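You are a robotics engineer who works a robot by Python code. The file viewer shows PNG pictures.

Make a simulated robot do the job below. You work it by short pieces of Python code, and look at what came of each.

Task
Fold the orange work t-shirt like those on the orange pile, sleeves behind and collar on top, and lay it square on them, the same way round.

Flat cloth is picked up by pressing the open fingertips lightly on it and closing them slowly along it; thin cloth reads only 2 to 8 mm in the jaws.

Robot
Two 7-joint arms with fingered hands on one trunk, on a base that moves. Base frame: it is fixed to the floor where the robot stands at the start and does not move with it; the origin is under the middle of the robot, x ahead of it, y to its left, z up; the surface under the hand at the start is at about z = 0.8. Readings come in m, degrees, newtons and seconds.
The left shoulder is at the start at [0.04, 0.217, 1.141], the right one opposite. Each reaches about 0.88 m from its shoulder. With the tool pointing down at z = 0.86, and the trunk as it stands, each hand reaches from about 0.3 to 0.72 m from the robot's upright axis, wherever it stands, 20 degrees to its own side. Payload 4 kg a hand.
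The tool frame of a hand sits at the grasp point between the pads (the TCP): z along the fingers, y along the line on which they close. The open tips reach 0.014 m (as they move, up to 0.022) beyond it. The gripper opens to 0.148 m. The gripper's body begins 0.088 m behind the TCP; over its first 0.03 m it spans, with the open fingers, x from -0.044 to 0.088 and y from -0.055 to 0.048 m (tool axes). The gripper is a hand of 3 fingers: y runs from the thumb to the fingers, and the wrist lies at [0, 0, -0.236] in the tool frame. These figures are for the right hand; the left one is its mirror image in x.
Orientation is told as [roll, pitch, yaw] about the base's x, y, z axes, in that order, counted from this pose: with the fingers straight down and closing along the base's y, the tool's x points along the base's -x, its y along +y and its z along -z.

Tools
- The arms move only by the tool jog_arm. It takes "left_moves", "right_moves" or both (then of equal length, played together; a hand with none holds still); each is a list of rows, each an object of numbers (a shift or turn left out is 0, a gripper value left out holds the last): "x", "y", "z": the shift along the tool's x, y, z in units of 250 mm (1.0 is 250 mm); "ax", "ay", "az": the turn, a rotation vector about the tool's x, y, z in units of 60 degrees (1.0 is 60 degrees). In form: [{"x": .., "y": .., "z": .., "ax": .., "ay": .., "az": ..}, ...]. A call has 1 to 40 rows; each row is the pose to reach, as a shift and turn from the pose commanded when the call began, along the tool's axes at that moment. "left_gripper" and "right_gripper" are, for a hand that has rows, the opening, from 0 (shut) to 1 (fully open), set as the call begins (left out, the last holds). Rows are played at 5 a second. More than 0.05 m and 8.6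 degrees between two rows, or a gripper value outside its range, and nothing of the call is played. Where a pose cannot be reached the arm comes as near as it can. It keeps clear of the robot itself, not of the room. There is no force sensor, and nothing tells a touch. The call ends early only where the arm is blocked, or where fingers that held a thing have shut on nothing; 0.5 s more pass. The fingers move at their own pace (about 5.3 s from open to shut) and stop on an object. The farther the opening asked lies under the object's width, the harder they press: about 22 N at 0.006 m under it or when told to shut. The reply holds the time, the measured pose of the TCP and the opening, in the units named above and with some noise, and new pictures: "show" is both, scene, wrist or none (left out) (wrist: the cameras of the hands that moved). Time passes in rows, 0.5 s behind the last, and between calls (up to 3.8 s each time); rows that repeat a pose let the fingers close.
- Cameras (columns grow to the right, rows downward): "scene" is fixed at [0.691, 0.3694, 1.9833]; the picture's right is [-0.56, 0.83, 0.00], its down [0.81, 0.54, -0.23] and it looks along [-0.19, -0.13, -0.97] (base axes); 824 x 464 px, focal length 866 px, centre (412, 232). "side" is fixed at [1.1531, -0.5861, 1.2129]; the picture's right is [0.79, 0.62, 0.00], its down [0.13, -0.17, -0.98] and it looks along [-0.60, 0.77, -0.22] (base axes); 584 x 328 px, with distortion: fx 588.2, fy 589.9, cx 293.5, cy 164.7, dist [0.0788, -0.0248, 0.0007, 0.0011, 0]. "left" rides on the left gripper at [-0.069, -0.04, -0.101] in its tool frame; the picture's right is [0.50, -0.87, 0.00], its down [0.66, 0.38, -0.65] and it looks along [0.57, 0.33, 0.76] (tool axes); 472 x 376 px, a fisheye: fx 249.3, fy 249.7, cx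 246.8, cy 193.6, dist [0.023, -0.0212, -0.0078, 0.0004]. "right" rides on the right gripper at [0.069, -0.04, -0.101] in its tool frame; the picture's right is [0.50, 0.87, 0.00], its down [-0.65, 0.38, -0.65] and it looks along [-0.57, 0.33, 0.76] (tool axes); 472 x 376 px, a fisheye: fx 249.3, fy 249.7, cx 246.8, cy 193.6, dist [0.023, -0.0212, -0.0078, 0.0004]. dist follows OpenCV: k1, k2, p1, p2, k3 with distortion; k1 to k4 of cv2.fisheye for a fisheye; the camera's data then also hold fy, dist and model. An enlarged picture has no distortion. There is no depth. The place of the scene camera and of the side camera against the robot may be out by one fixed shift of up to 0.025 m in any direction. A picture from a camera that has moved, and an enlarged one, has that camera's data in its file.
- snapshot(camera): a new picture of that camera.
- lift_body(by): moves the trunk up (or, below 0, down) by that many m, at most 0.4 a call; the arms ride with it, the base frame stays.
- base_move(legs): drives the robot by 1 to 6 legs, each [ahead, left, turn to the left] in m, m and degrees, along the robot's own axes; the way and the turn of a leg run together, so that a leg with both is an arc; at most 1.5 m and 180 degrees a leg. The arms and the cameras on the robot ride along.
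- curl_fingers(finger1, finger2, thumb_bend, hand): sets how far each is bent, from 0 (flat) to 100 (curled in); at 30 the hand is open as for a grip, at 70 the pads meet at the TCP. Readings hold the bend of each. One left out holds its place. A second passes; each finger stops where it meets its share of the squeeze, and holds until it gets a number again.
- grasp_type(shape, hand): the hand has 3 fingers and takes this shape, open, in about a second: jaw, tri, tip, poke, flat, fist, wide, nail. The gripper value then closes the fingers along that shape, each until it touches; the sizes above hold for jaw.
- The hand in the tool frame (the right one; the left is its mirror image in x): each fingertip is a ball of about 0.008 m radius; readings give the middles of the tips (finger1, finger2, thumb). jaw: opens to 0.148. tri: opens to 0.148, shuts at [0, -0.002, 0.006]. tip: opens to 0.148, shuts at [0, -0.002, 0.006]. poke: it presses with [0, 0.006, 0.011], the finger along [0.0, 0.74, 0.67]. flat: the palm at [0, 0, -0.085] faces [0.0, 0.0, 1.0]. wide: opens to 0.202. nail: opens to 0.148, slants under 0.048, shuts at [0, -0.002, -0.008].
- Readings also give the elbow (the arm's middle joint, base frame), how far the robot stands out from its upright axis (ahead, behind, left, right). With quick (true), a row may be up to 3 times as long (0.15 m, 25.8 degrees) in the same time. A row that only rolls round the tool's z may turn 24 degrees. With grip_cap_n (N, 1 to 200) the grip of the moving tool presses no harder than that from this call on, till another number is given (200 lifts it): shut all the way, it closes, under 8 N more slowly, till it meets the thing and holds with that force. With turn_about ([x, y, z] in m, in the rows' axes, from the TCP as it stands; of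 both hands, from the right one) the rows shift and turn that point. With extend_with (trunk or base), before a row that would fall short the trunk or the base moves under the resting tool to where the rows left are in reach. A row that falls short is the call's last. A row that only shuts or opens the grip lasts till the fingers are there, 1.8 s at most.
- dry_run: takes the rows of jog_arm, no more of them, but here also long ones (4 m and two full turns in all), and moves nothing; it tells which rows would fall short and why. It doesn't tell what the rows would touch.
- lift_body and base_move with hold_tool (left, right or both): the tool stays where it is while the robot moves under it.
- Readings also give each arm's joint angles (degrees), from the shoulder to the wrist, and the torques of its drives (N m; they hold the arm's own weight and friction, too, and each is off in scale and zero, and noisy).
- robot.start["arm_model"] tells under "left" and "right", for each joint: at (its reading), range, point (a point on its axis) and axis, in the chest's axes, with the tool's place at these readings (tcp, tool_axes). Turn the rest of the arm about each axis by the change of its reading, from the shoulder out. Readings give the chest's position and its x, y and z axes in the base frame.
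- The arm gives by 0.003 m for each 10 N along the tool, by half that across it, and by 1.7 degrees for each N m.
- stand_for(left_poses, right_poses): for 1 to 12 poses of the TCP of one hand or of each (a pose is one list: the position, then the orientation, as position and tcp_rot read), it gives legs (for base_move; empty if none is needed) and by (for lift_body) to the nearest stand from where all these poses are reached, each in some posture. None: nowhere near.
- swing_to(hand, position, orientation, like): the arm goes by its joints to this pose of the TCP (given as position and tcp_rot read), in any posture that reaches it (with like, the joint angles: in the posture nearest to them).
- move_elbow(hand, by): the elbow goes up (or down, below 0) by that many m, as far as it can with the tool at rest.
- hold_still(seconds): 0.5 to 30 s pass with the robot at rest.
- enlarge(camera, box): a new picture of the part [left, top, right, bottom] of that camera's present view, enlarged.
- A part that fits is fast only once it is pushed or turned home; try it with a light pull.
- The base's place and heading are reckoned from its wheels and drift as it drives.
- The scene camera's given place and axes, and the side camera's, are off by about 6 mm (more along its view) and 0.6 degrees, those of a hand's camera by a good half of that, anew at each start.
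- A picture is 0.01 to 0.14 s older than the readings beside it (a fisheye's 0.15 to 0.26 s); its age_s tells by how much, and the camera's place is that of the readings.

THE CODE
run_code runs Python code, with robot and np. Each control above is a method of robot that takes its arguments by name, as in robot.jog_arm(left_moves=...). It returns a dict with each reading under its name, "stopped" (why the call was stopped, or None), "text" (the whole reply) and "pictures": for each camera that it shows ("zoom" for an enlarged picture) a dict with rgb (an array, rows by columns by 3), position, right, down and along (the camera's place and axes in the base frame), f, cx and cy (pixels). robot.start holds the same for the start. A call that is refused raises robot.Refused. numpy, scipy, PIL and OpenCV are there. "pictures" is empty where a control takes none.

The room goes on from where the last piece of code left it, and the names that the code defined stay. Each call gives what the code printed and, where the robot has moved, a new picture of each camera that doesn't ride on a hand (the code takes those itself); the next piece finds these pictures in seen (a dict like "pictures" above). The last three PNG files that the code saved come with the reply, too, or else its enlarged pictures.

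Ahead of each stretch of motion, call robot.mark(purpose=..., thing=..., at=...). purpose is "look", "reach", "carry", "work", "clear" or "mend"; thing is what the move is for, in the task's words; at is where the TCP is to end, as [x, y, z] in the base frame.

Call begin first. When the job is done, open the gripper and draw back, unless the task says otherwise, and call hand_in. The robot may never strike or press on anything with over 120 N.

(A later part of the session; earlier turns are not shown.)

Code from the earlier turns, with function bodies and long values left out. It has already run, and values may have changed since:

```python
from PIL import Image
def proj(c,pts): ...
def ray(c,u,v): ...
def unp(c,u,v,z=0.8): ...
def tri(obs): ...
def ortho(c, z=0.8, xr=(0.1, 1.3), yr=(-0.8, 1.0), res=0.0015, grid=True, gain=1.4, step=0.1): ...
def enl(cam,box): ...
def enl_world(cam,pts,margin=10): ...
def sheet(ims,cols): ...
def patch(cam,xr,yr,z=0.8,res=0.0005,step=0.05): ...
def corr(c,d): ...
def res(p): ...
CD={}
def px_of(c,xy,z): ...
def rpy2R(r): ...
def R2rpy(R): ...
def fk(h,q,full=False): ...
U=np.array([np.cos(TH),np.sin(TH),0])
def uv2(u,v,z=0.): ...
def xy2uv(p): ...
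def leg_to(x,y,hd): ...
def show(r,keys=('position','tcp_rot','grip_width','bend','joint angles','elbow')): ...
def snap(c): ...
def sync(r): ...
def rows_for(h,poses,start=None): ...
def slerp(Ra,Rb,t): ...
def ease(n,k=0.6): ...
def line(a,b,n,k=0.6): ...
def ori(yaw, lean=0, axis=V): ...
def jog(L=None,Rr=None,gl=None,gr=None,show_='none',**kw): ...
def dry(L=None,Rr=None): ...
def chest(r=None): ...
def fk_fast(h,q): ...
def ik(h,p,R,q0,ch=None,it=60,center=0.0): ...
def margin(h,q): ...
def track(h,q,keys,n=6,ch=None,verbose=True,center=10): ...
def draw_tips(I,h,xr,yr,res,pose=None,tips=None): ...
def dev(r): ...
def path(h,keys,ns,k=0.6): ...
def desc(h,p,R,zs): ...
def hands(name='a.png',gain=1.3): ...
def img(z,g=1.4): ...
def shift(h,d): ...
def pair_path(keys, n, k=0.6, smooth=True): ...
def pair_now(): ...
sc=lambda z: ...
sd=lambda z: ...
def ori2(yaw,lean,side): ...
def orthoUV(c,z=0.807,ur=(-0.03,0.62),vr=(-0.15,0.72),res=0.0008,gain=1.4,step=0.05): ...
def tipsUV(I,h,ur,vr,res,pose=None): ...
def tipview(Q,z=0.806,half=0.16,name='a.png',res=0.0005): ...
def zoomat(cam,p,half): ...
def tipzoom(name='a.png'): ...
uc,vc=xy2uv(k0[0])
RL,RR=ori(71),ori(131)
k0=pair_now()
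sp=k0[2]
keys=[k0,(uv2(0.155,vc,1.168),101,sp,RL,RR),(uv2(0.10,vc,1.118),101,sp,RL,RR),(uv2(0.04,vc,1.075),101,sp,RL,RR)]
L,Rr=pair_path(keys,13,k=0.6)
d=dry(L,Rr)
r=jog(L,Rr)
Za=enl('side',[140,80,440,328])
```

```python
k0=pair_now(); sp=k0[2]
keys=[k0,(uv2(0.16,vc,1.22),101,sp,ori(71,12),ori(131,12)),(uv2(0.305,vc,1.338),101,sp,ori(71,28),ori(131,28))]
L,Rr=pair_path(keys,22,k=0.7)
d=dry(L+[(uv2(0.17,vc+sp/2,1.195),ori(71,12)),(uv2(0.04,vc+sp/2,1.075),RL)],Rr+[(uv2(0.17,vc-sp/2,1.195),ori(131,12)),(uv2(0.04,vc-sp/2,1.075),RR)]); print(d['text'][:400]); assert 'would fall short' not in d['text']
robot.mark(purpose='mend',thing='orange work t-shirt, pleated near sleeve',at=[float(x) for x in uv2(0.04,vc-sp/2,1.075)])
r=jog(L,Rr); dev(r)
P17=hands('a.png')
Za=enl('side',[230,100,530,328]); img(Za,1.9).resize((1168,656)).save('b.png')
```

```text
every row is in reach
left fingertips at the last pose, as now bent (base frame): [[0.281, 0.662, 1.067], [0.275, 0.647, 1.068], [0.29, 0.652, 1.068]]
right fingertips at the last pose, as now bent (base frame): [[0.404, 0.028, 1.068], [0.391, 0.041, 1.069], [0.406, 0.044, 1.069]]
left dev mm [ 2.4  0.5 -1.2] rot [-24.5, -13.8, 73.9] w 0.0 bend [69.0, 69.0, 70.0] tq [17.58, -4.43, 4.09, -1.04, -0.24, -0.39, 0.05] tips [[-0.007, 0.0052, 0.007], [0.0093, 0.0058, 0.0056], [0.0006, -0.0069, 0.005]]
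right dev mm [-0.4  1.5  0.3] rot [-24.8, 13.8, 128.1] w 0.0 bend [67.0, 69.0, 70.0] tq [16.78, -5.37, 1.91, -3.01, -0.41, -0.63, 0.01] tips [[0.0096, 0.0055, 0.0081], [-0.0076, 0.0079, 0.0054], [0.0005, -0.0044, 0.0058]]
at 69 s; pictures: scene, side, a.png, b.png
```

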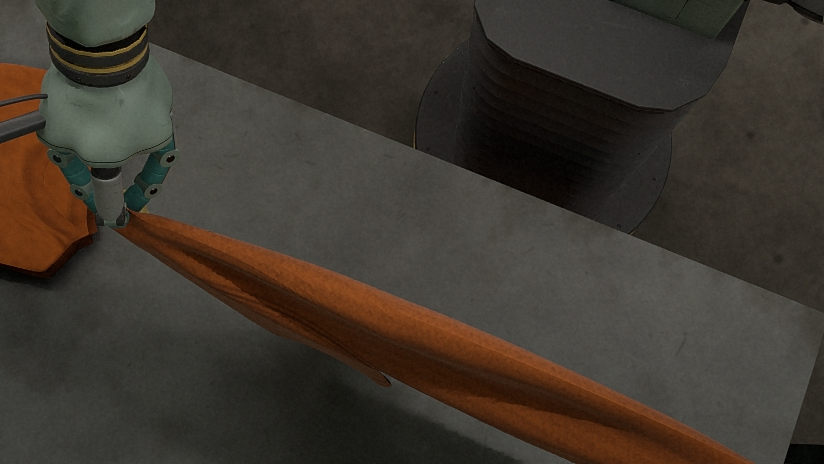

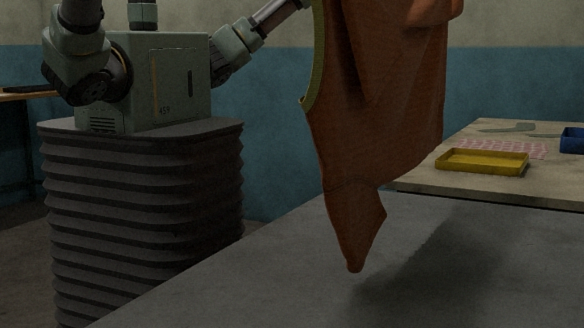

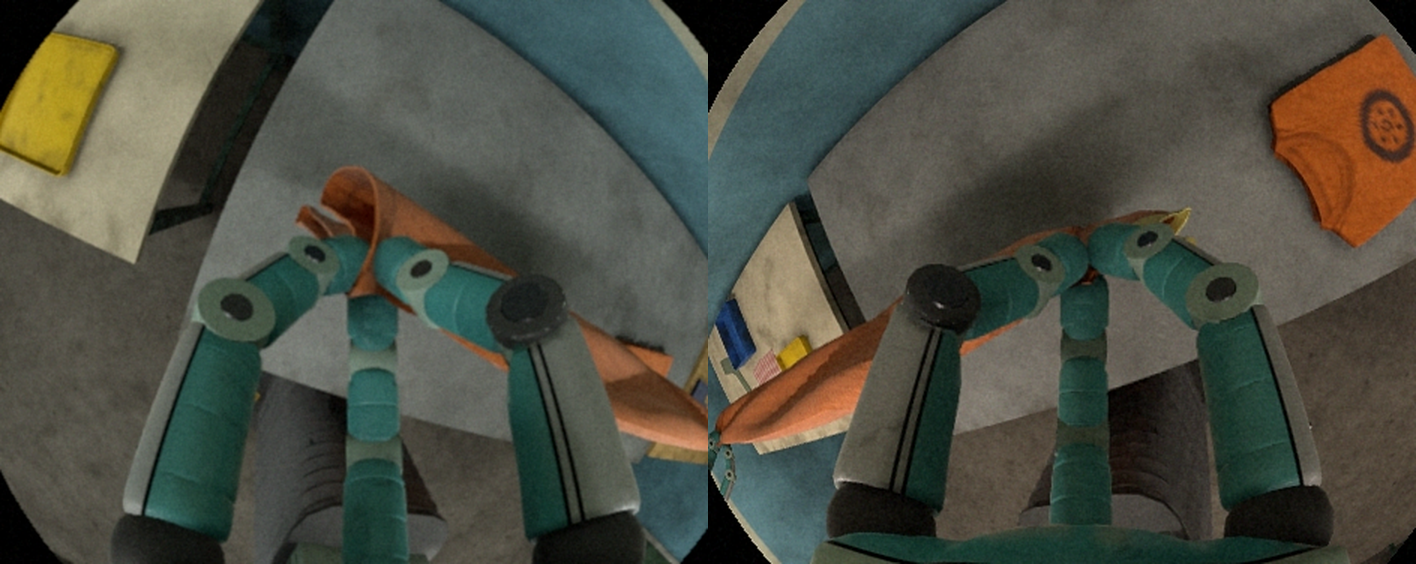

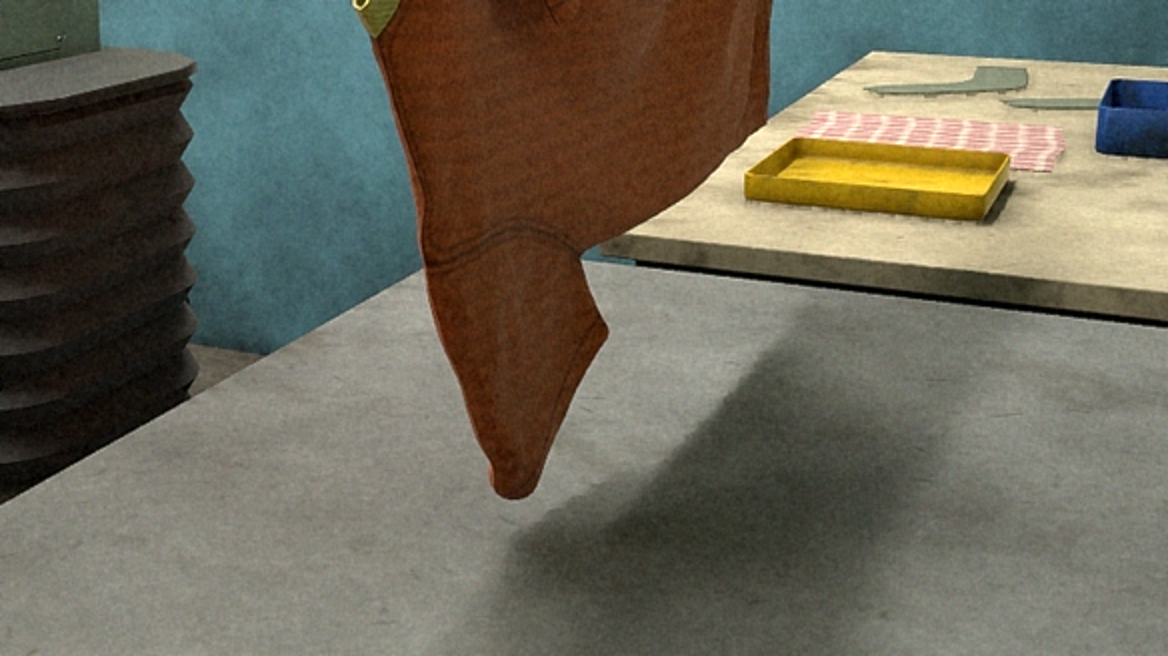

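```python
c=sd(Za); k=1168/Za['rgb'].shape[1]
def at_u(c,px,py,u):
    d=ray(c,px,py); t=((0.362+u)-c['position']@U)/(d@U); p=c['position']+t*d; return np.r_[xy2uv(p),p[2]].round(3)
for u in (0.28,0.30,0.32): print(at_u(c,514/k,498/k,u), at_u(c,582/k,255/k,u), at_u(c,768/k,122/k,u))
ZP2=enl('right',[345,10,472,180]); print({a:b for a,b in ZP2.items() if a!='rgb'})
ortho(corr(ZP2,CD['right']*0),z=0.85,xr=(0.45,0.98),yr=(-0.66,-0.08),res=0.0007,step=0.05).save('a.png')
tipzoom('b.png')
```

```text
[0.28  0.142 0.8  ] [0.28  0.257 0.929] [0.28  0.76  0.936]
[0.3   0.091 0.823] [0.3   0.2   0.945] [0.3   0.675 0.951]
[0.32  0.04  0.846] [0.32  0.142 0.96 ] [0.32  0.59  0.967]
{'position': array([0.6823, 0.055 , 1.4593]), 'right': array([-0.2646, -0.9354, -0.2346]), 'down': array([-0.943 ,  0.2001,  0.2659]), 'along': array([-0.2017,  0.2916, -0.935 ]), 'f': 226.1, 'cx': -13.2, 'cy': 484.7, 'age_s': 0.179}
at 72 s; pictures: a.png, b.png
```

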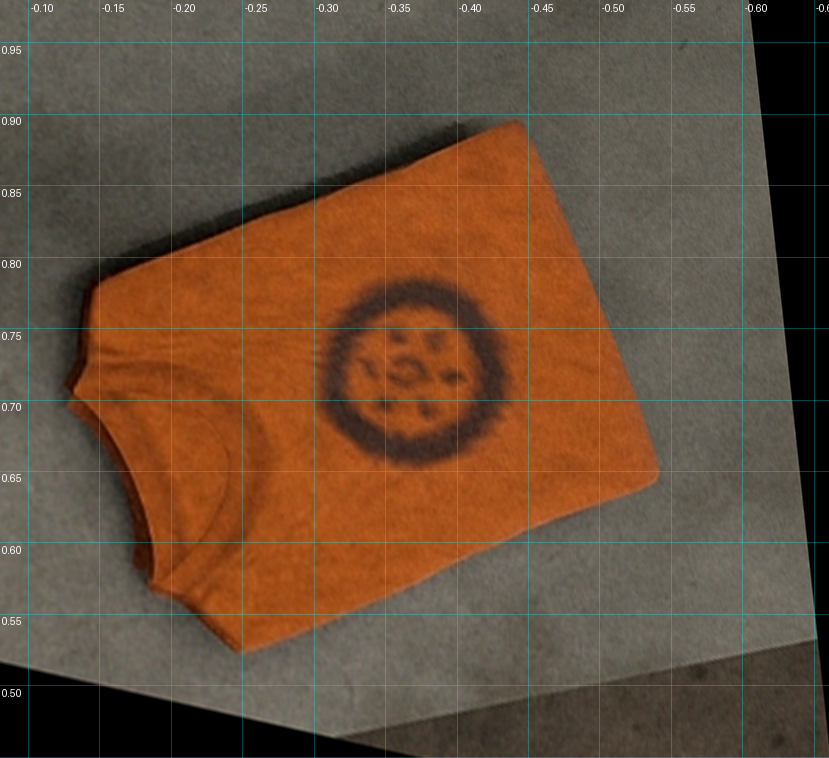

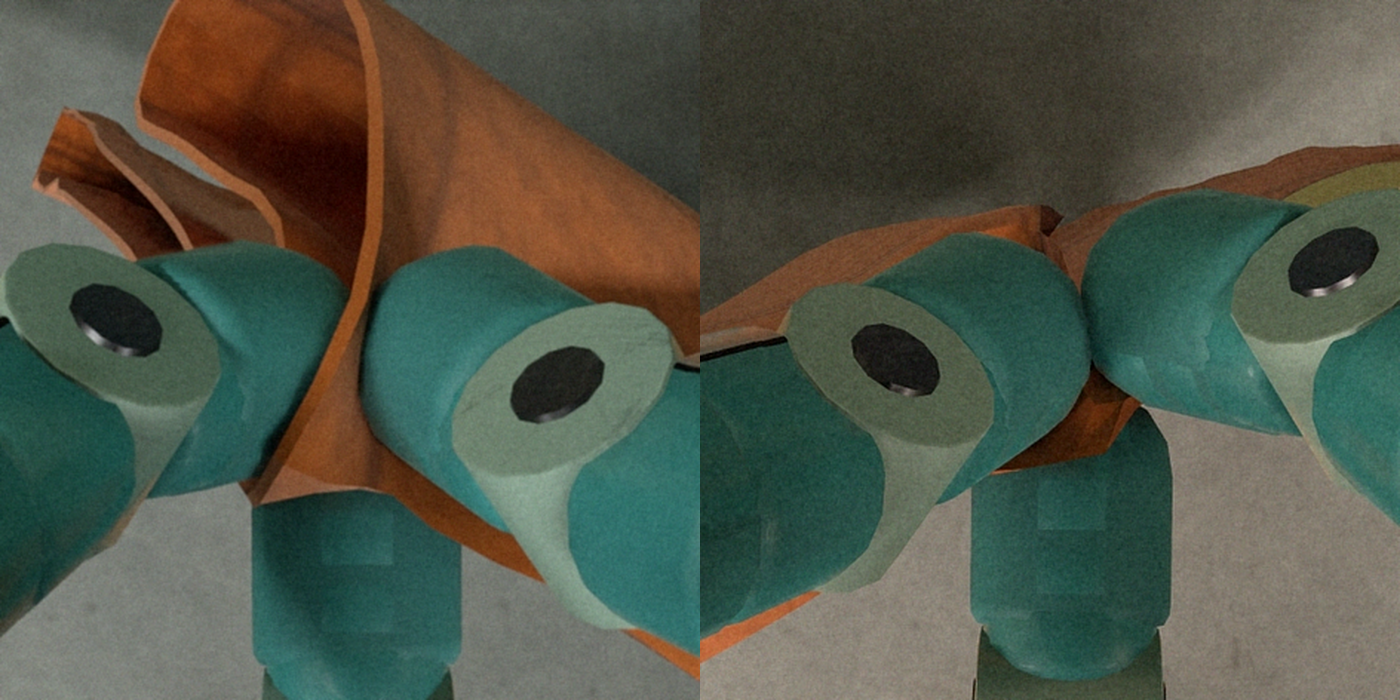

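```python
k0=pair_now(); sp=k0[2]
keys=[k0,(uv2(0.288,vc,1.302),101,sp,ori(71,25),ori(131,25)),(uv2(0.24,vc,1.265),101,sp,ori(71,20),ori(131,20)),(uv2(0.148,vc,1.178),101,sp,ori(71,10),ori(131,10)),(uv2(0.04,vc,1.075),101,sp,RL,RR)]
L,Rr=pair_path(keys,24,k=0.6)
d=dry(L,Rr); assert 'would fall short' not in d['text']
robot.mark(purpose='work',thing='orange work t-shirt, lay the near side and sleeve flat behind',at=[float(x) for x in uv2(0.04,vc-sp/2,1.075)])
r=jog(L,Rr); dev(r)
P18=hands('a.png')
Za=enl('side',[140,80,440,328]); img(Za,1.9).resize((1168,656)).save('b.png')
orthoUV(sc(enl('scene',[260,120,800,420])),gain=1.8,ur=(-0.05,0.35),vr=(-0.1,0.7),res=0.00065).save('c.png')
```

```text
left dev mm [ 1.4 -0.  -0.1] rot [-0.1, 0.1, 71.1] w 0.0 bend [69.0, 69.0, 70.0] tq [10.86, -3.65, 5.86, -2.08, -0.13, 0.01, 0.06] tips [[-0.007, 0.0052, 0.007], [0.0093, 0.0058, 0.0056], [0.0006, -0.0069, 0.005]]
right dev mm [-0.3  0.1 -0.4] rot [0.0, 0.2, 131.0] w 0.0 bend [67.0, 69.0, 70.0] tq [11.04, -10.29, 3.05, -3.7, -0.04, 0.16, -0.1] tips [[0.0096, 0.0055, 0.0081], [-0.0076, 0.0079, 0.0054], [0.0001, -0.0049, 0.0049]]
at 78 s; pictures: scene, side, a.png, b.png, c.png
```

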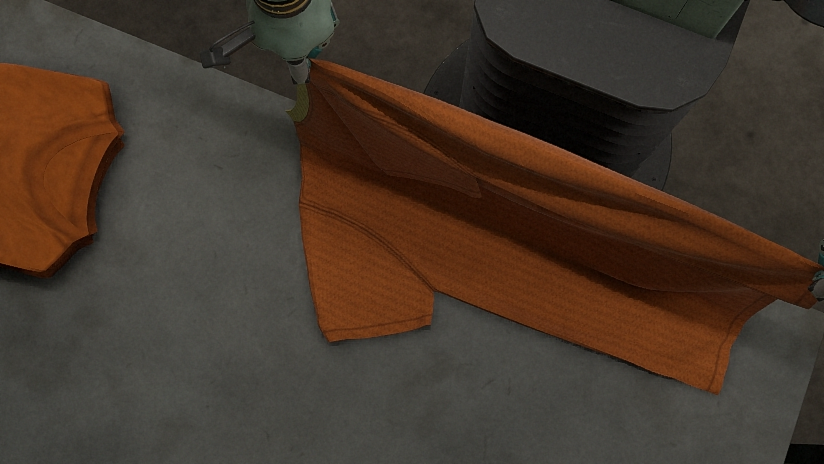

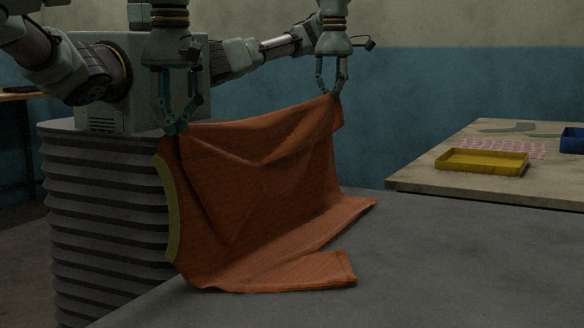

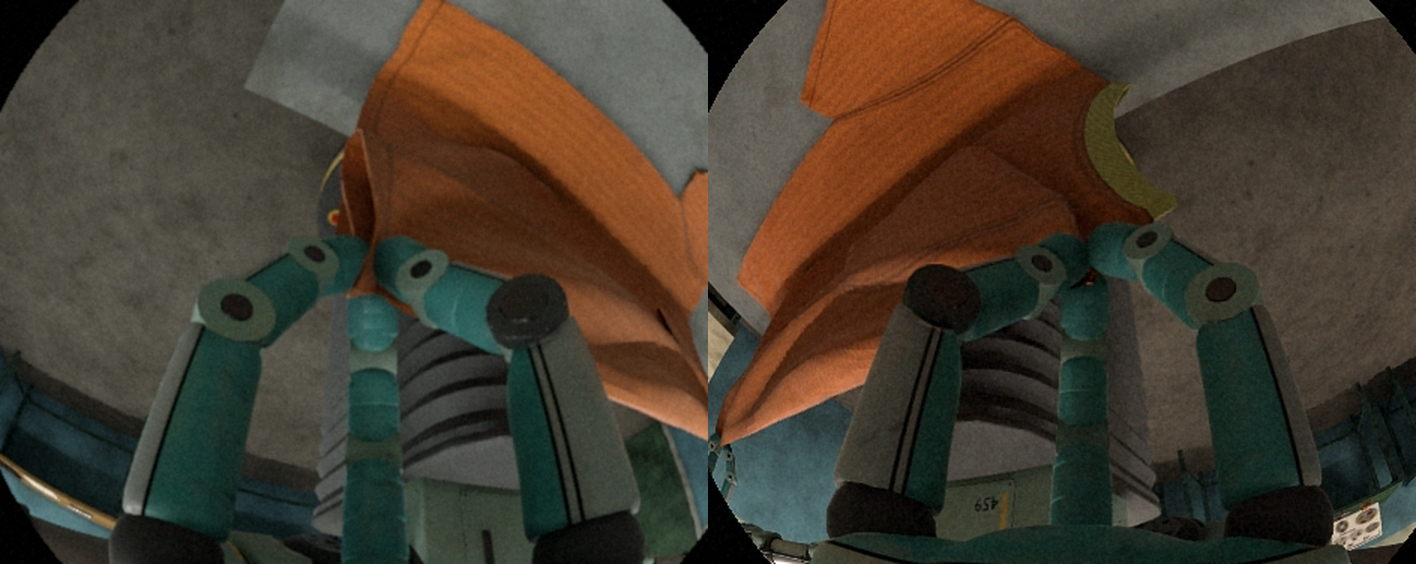

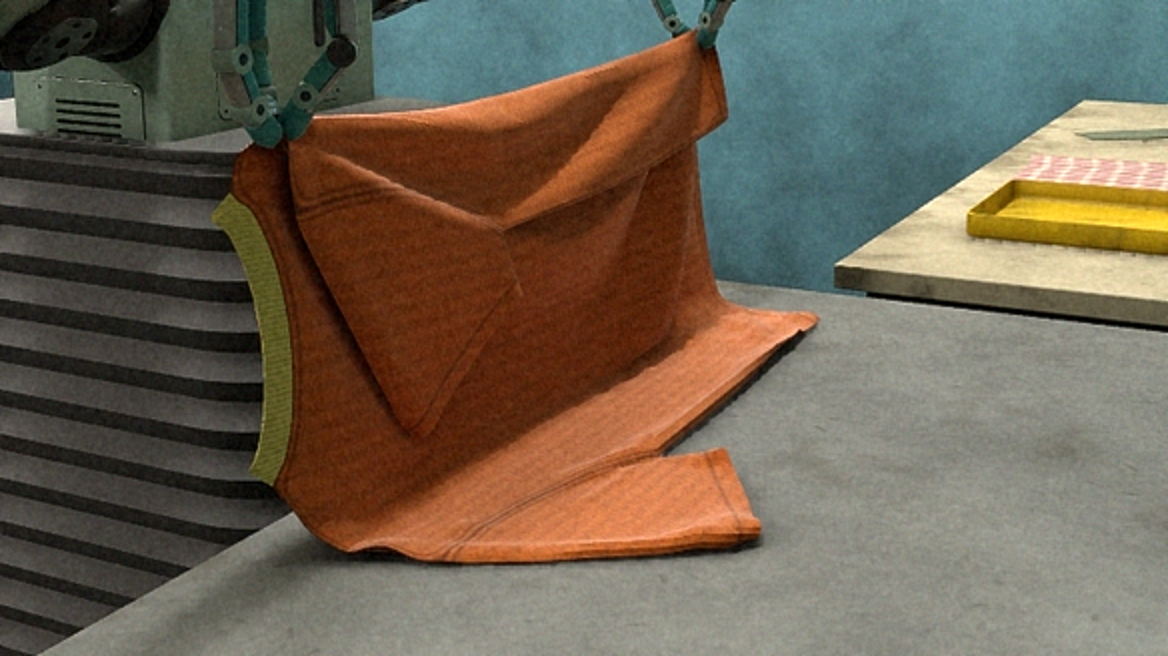

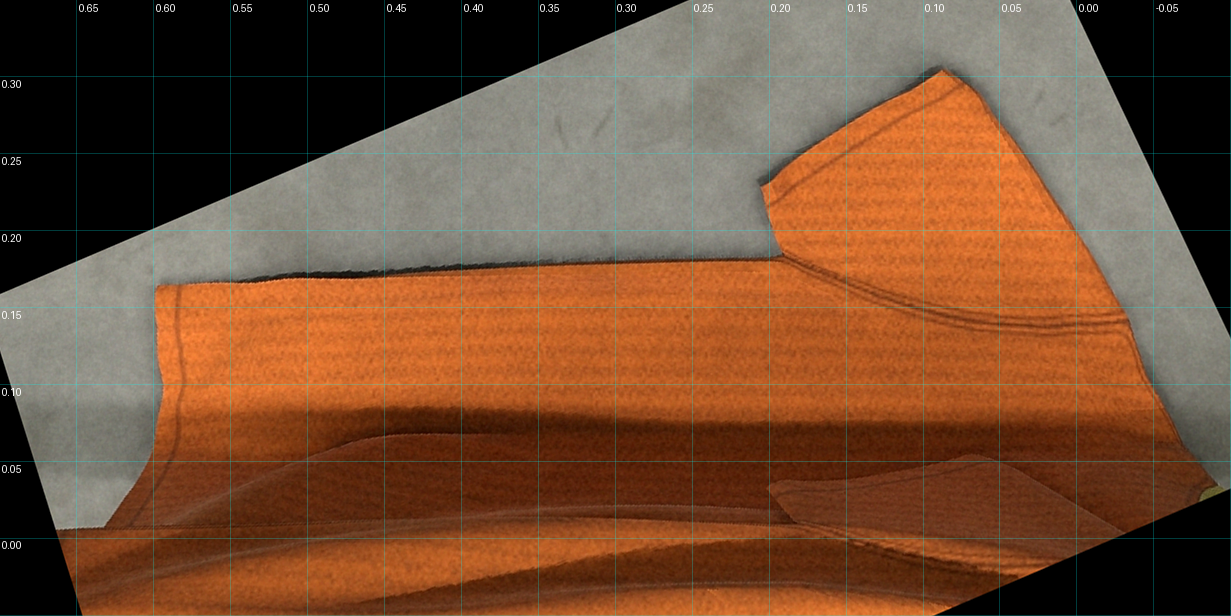

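```python
k0=pair_now(); sp=k0[2]
keys=[k0,(uv2(0.095,vc,1.04),101.3,sp,ori(71,-4),ori(131,-4)),(uv2(0.165,vc,0.972),101.7,sp,ori(71,-14),ori(131,-10)),(uv2(0.228,vc,0.893),102,sp,ori(71,-22),ori(131,-14))]
L,Rr=pair_path(keys,18,k=0.5)
d=dry(L,Rr); print(d['text'][:200]); assert 'would fall short' not in d['text']
robot.mark(purpose='work',thing='orange work t-shirt, fold the far side and sleeve behind',at=[float(x) for x in uv2(0.34,vc-sp/2,0.828)])
r=jog(L,Rr); dev(r)
P19=hands('a.png')
Za=enl('side',[180,140,480,328]); img(Za,1.7).resize((1168,656)).save('b.png')
img(enl('side',[350,150,450,240]),2.0).resize((1168,656)).save('c.png')
```

```text
every row is in reach
left fingertips at the last pose, as now bent (base frame): [[0.457, 0.696, 0.886], [0.452, 0.682, 0.89], [0.466, 0.686, 0.884]]
right fingertips at the last pose, as now bent (b
left dev mm [ 0.6 -0.3 -0.8] rot [19.2, 10.6, 72.7] w 0.0 bend [69.0, 69.0, 70.0] tq [19.48, -0.63, 6.45, -0.25, -0.01, 0.18, 0.13] tips [[-0.007, 0.0052, 0.007], [0.0093, 0.0058, 0.0056], [0.0006, -0.0069, 0.005]]
right dev mm [ 0.8 -0.6  0.4] rot [11.9, -6.8, 130.2] w 0.0 bend [67.0, 69.0, 70.0] tq [20.01, -1.52, 3.67, -1.92, 0.12, 0.1, -0.01] tips [[0.0096, 0.0055, 0.0081], [-0.0076, 0.0079, 0.0054], [0.0001, -0.0049, 0.0049]]
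at 83 s; pictures: scene, side, a.png, b.png, c.png
```

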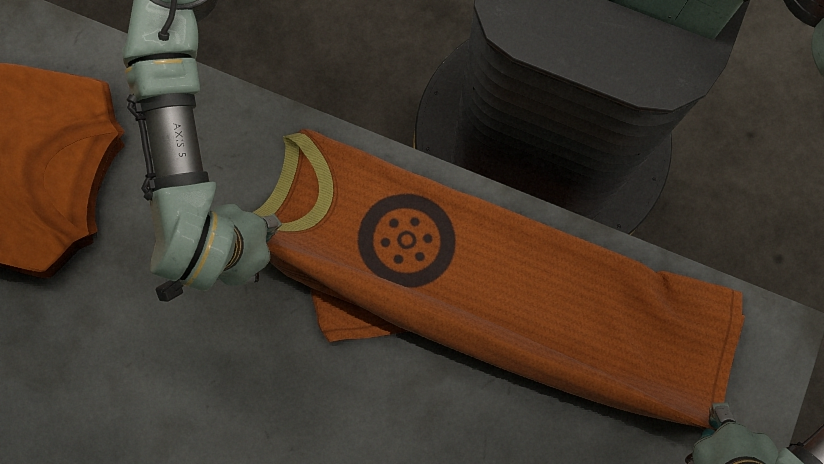

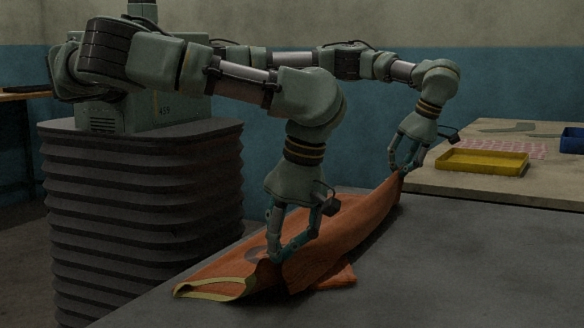

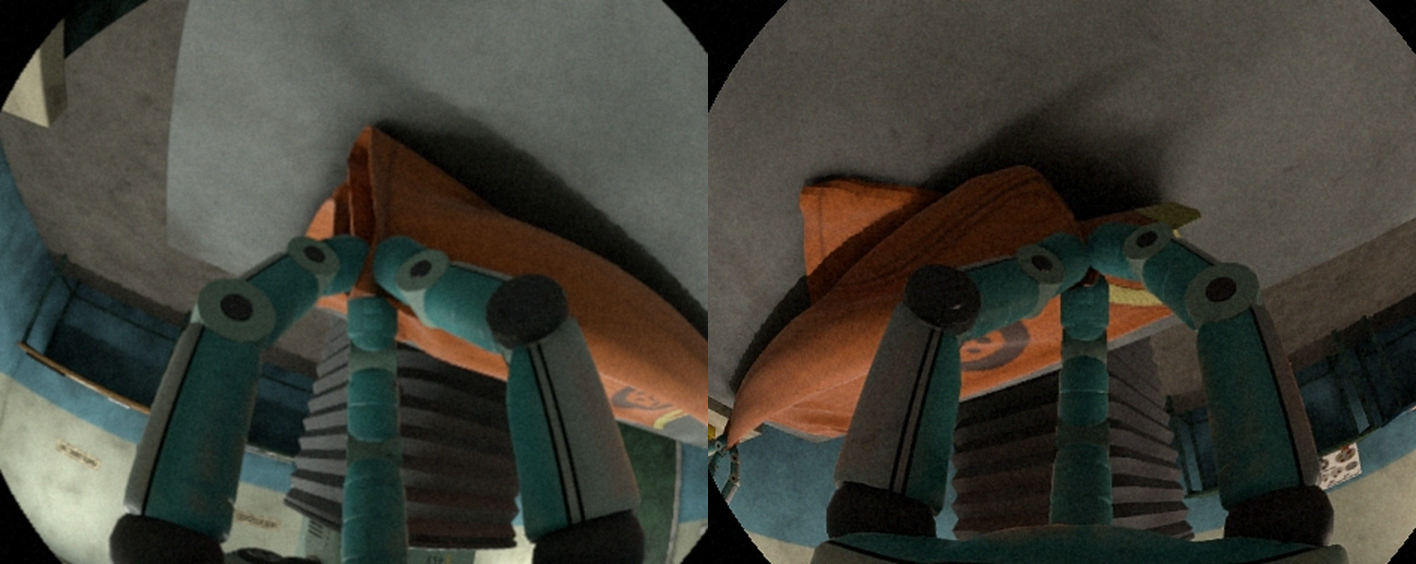

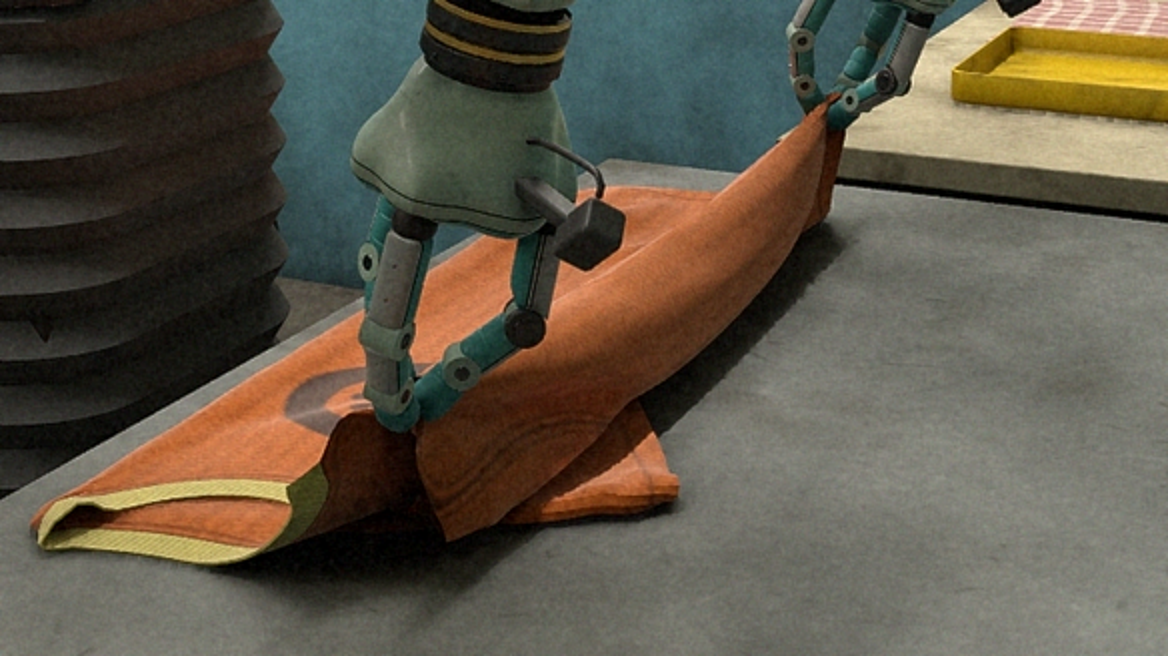

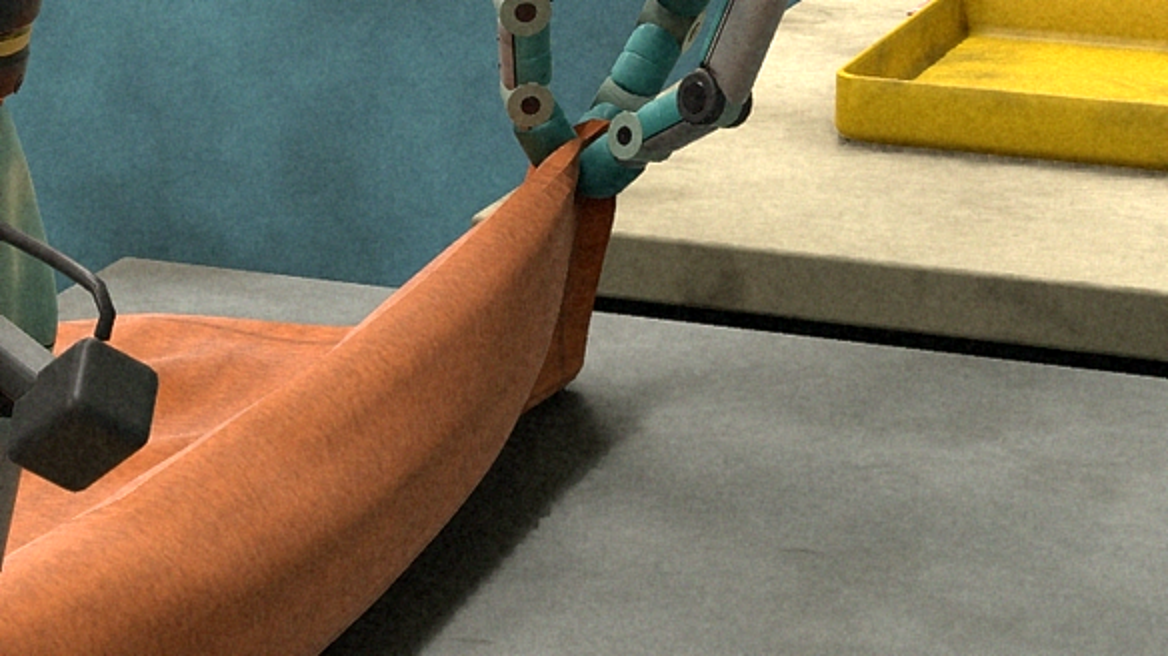

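```python
k0=pair_now(); sp=k0[2]
keys=[k0,(uv2(0.275,vc,0.856),102,sp,ori(71,-16),ori(131,-12)),(uv2(0.326,vc,0.829),102,sp,ori(71,-5),ori(131,-5))]
L,Rr=pair_path(keys,10,k=0.5)
d=dry(L,Rr); print(d['text'][:200]); assert 'would fall short' not in d['text']
r=jog(L,Rr); dev(r)
P20=hands('a.png')
Za=enl('side',[180,140,480,328]); img(Za,1.7).resize((1168,656)).save('b.png')
orthoUV(sc(snap('scene')),z=0.815,gain=1.6,ur=(-0.03,0.45),vr=(-0.13,0.7),res=0.0007).save('c.png')
```

```text
every row is in reach
left fingertips at the last pose, as now bent (base frame): [[0.555, 0.715, 0.821], [0.549, 0.7, 0.823], [0.564, 0.704, 0.821]]
right fingertips at the last pose, as now bent (ba
left dev mm [ 0.8 -0.5 -0.9] rot [4.6, 2.7, 71.1] w 0.0 bend [69.0, 69.0, 70.0] tq [20.96, 1.17, 5.38, -0.22, -0.08, -0.07, 0.13] tips [[-0.007, 0.0052, 0.007], [0.0093, 0.0058, 0.0056], [0.0006, -0.0069, 0.005]]
right dev mm [ 1.3 -0.4 -0.1] rot [4.2, -2.4, 130.7] w 0.0 bend [67.0, 69.0, 70.0] tq [22.97, -0.05, 2.39, -2.92, -0.05, -0.17, -0.1] tips [[0.0096, 0.0055, 0.0081], [-0.0076, 0.0079, 0.0054], [0.0001, -0.0049, 0.0049]]
at 85 s; pictures: scene, side, a.png, b.png, c.png
```

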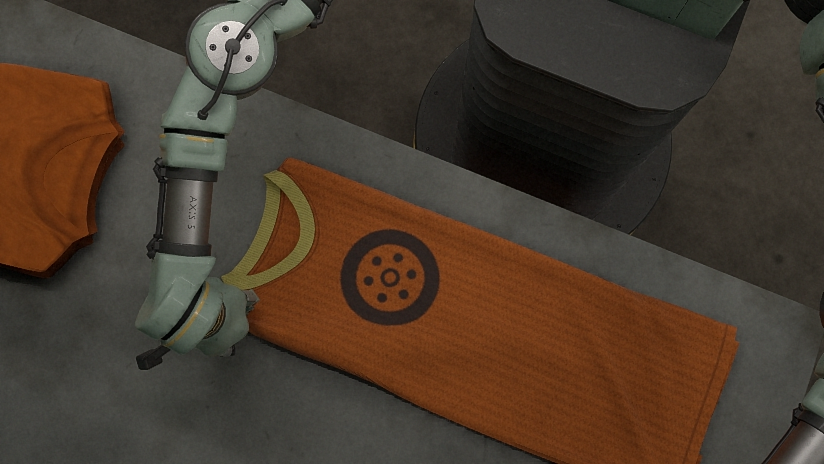

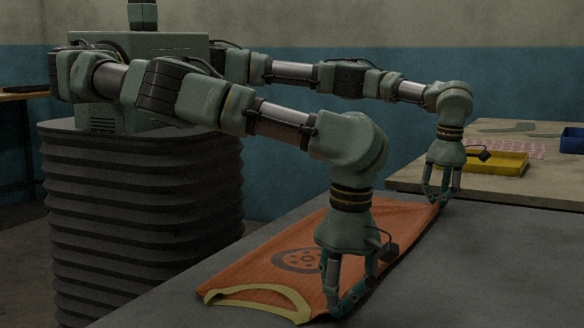

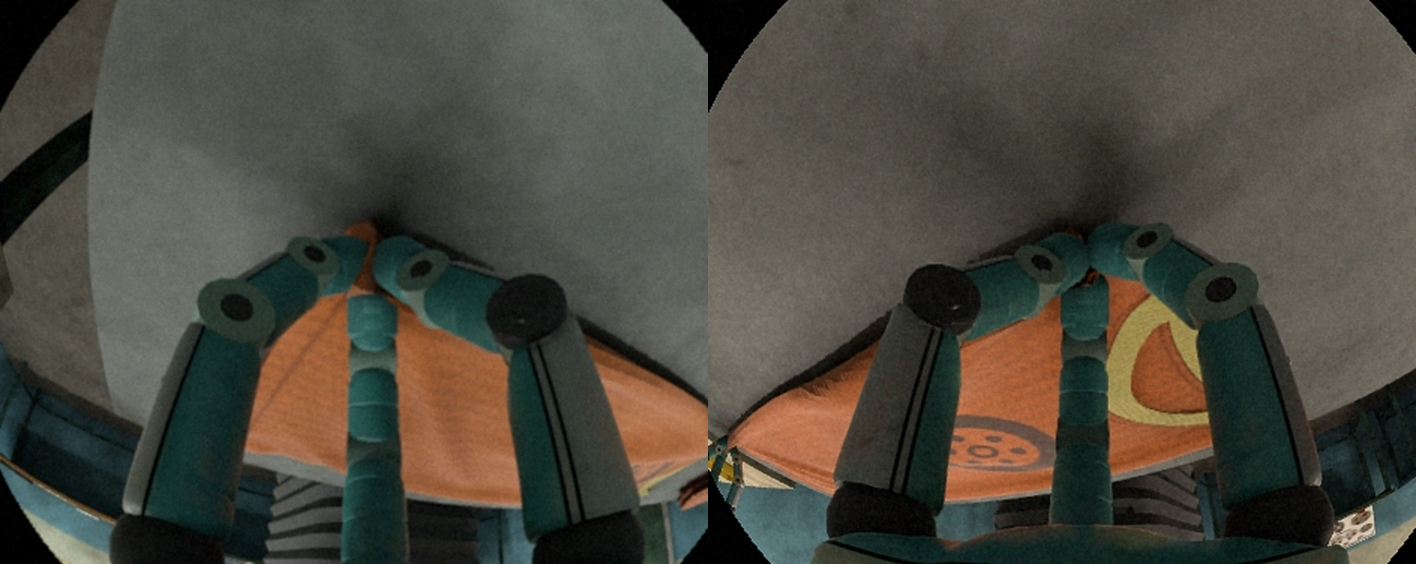

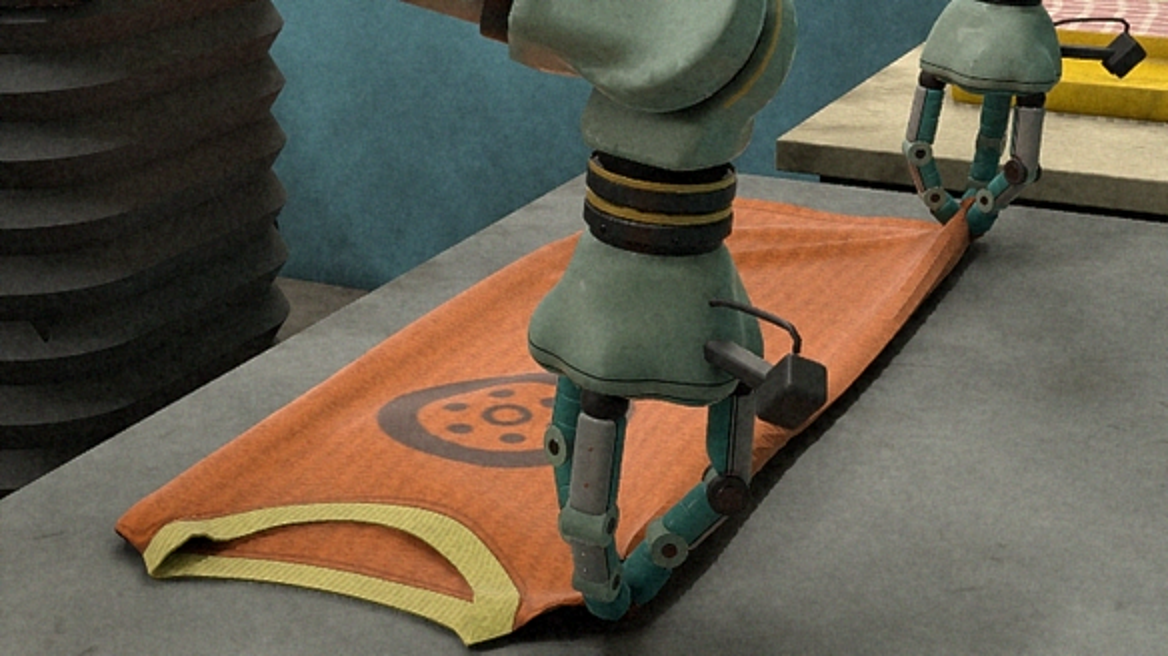

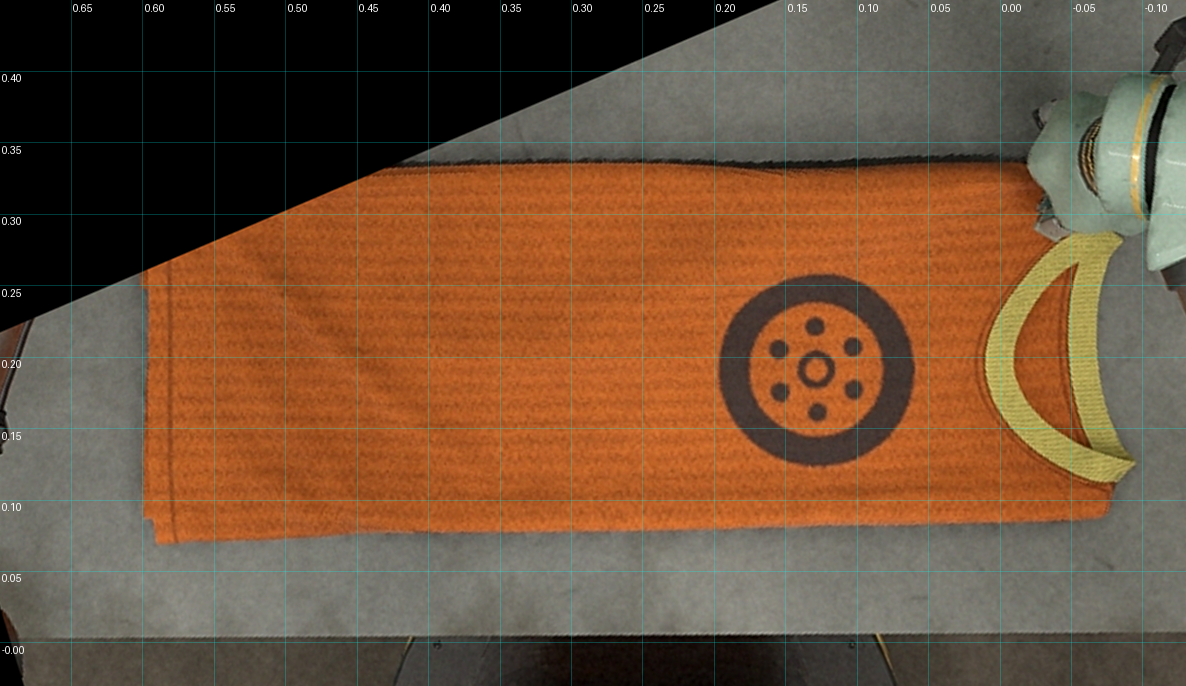

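```python
k0=pair_now(); sp=k0[2]
keys=[k0,(uv2(0.265,vc,0.895),102,sp,RL,RR),(uv2(0.165,vc,1.01),101.5,sp,RL,RR),(uv2(0.09,vc,1.085),101,sp,RL,RR),(uv2(0.058,vc,1.102),101,sp,RL,RR)]
L,Rr=pair_path(keys,22,k=0.6)
d=dry(L,Rr); assert 'would fall short' not in d['text']
robot.mark(purpose='mend',thing='orange work t-shirt, near fold too close to the collar',at=[float(x) for x in uv2(0.35,vc-sp/2,0.829)])
r=jog(L,Rr); dev(r)
tipzoom('a.png')
Za=enl('side',[140,70,440,328]); img(Za,1.9).resize((1168,656)).save('b.png')
orthoUV(sc(enl('scene',[240,100,800,430])),gain=1.8,ur=(-0.05,0.37),vr=(-0.1,0.7),res=0.00065).save('c.png')
```

```text
left dev mm [ 1.1  0.5 -0.9] rot [0.0, 0.3, 70.9] w 0.0 bend [69.0, 69.0, 70.0] tq [12.25, -4.77, 6.56, -1.93, -0.01, 0.09, 0.05] tips [[-0.007, 0.0052, 0.007], [0.0093, 0.0058, 0.0056], [0.0006, -0.0069, 0.005]]
right dev mm [-0.1 -0.  -0.5] rot [0.1, 0.0, 130.9] w 0.0 bend [67.0, 69.0, 70.0] tq [12.0, -9.16, 3.2, -3.4, 0.0, 0.13, -0.07] tips [[0.0096, 0.0055, 0.0081], [-0.0076, 0.0079, 0.0054], [0.0001, -0.0049, 0.0049]]
at 91 s; pictures: scene, side, a.png, b.png, c.png
```

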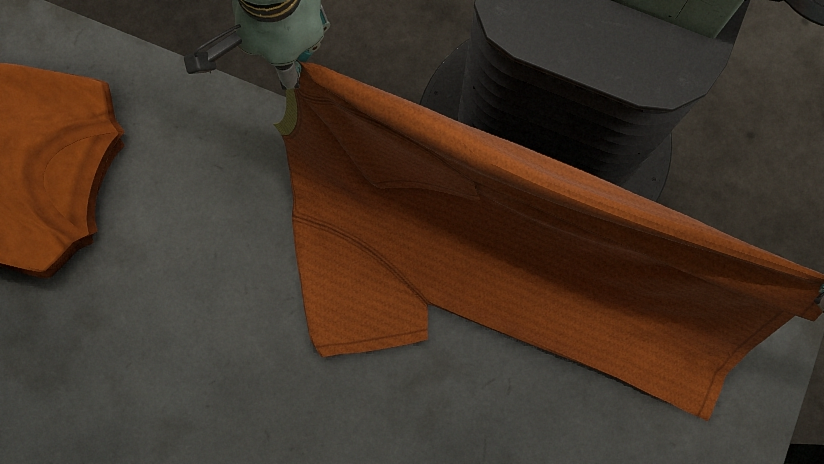

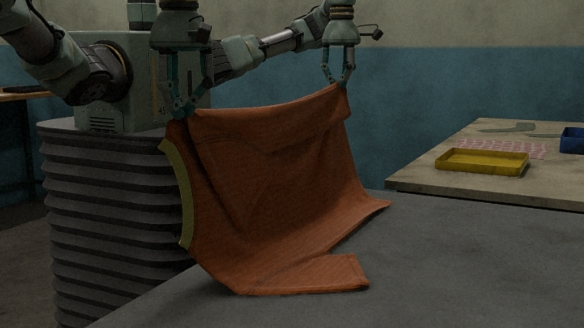

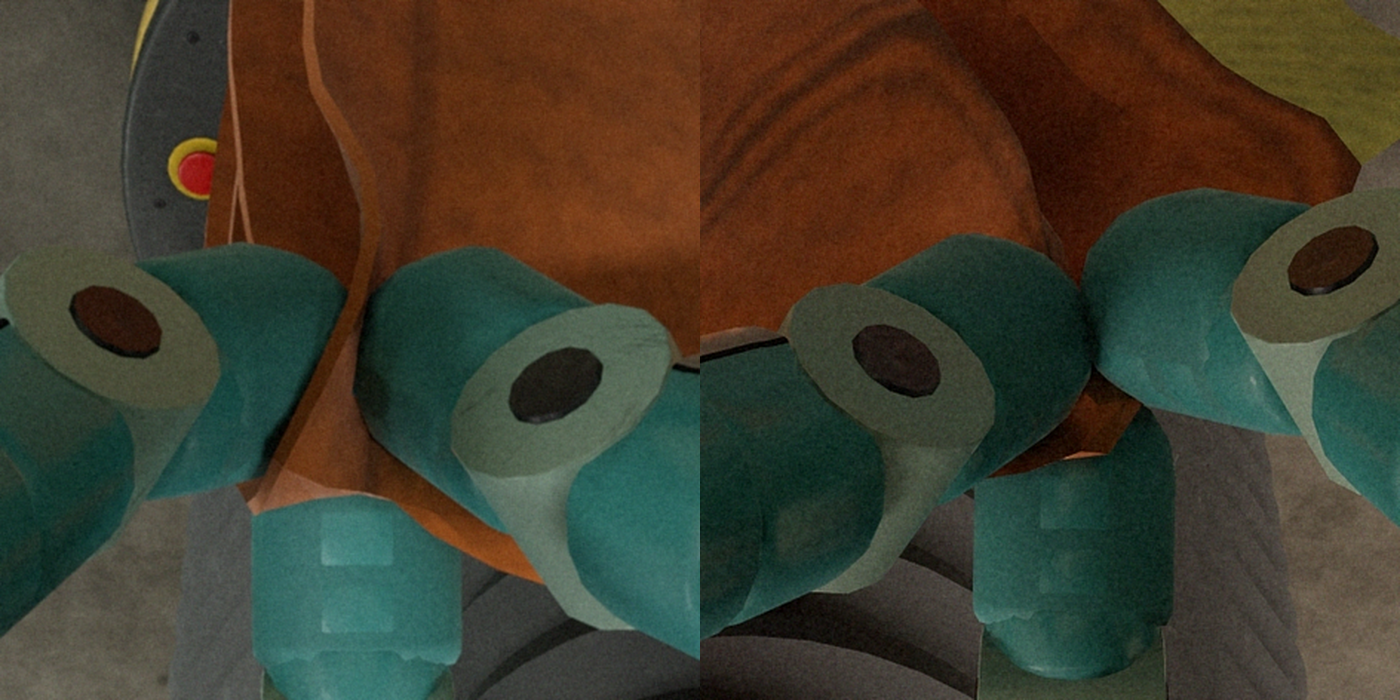

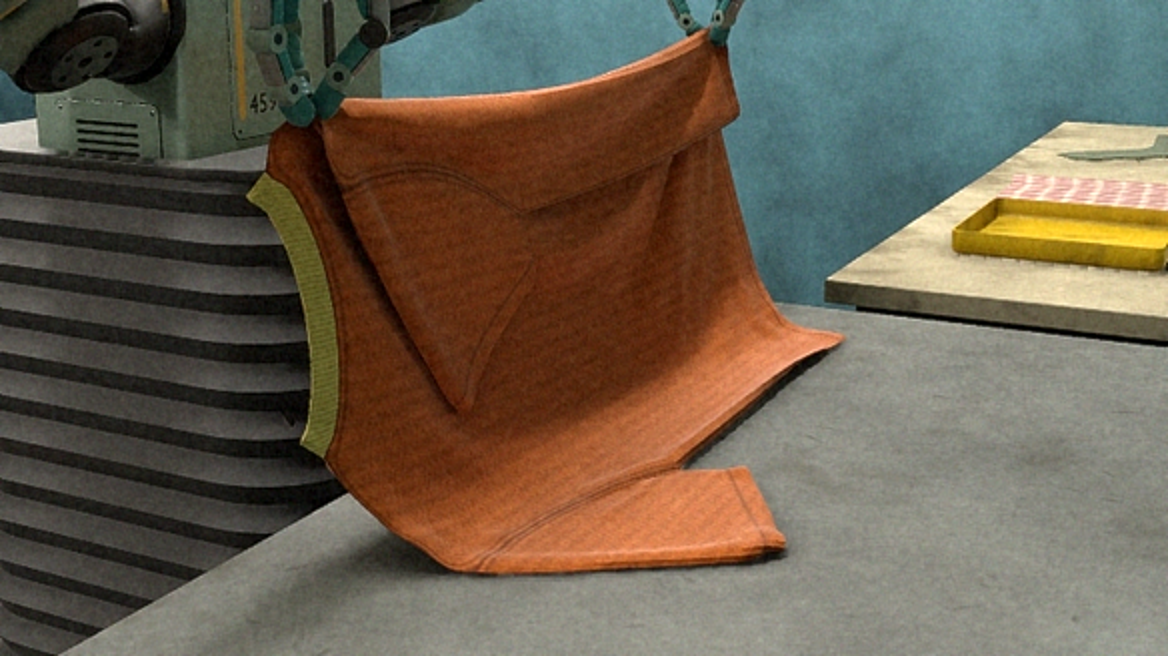

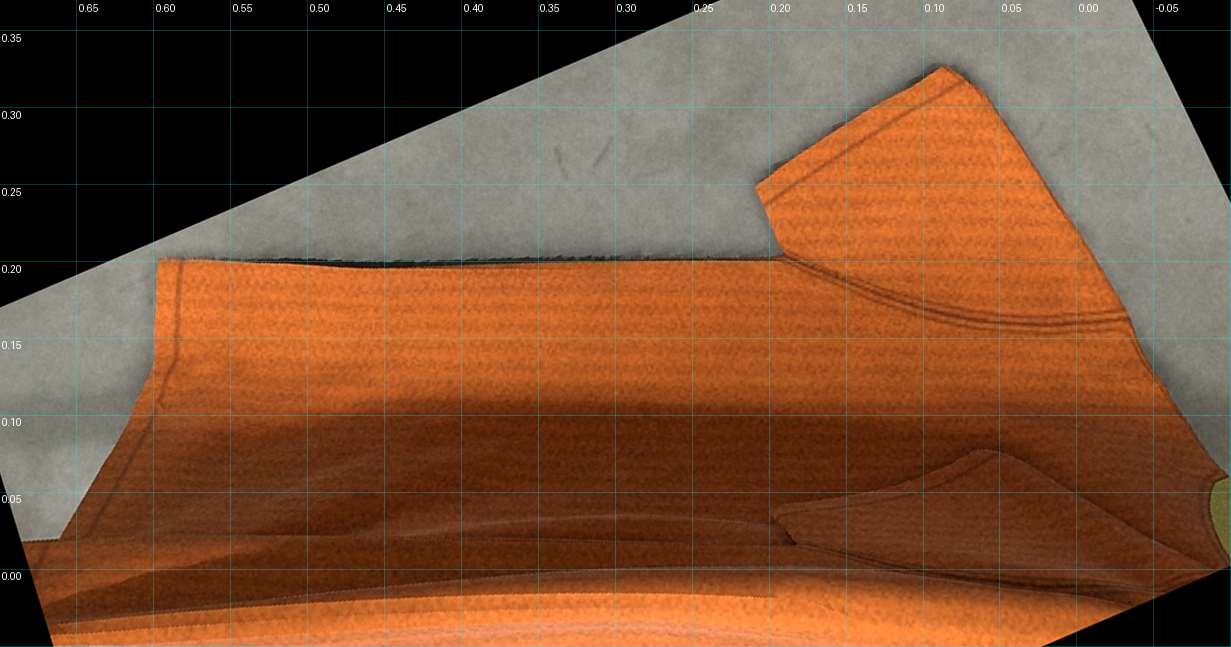

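```python
k0=pair_now(); sp=k0[2]
keys=[k0,(uv2(0.118,vc,1.094),101,sp,RL,RR),(uv2(0.20,vc,1.015),101,sp,ori(71,-4),ori(131,-3)),(uv2(0.245,vc,0.962),101,sp,ori(71,-9),ori(131,-6))]
L,Rr=pair_path(keys,15,k=0.5)
ext=[(0.298,0.892,-14),(0.338,0.853,-5),(0.376,0.829,4)]
d=dry(L+[(uv2(u,vc+sp/2,z),ori(71,a)) for u,z,a in ext],Rr+[(uv2(u,vc-sp/2,z),ori(131,a)) for u,z,a in ext]); print(d['text'][:300])
d=dry(L,Rr);assert 'would fall short' not in d['text']
robot.mark(purpose='work',thing='orange work t-shirt, fold both sides and sleeves behind',at=[float(x) for x in uv2(0.376,vc-sp/2,0.829)])
r=jog(L,Rr); dev(r)
Za=enl('side',[180,120,480,328]); img(Za,1.8).resize((1168,656)).save('b.png')
orthoUV(sc(enl('scene',[200,120,800,450])),z=0.812,gain=1.6,ur=(-0.02,0.37),vr=(-0.12,0.7),res=0.00065).save('c.png')
```

```text
every row is in reach
left fingertips at the last pose, as now bent (base frame): [[0.611, 0.726, 0.821], [0.605, 0.711, 0.821], [0.62, 0.715, 0.822]]
right fingertips at the last pose, as now bent (base frame): [[0.735, 0.092, 0.822], [0.722, 0.105, 0.823], [0.736, 0.107, 0.825]]
left dev mm [ 0.4 -0.5 -1.2] rot [7.8, 4.4, 71.2] w 0.0 bend [69.0, 69.0, 70.0] tq [19.04, -0.55, 7.09, -0.24, -0.1, 0.01, 0.16] tips [[-0.007, 0.0052, 0.007], [0.0093, 0.0058, 0.0056], [0.0006, -0.0069, 0.005]]
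right dev mm [ 0.4 -0.3 -0.4] rot [5.0, -2.7, 130.8] w 0.0 bend [67.0, 69.0, 70.0] tq [19.51, -3.26, 3.68, -2.65, 0.17, 0.15, -0.08] tips [[0.0096, 0.0055, 0.0081], [-0.0076, 0.0079, 0.0054], [0.0001, -0.0049, 0.0049]]
at 95 s; pictures: scene, side, b.png, c.png
```

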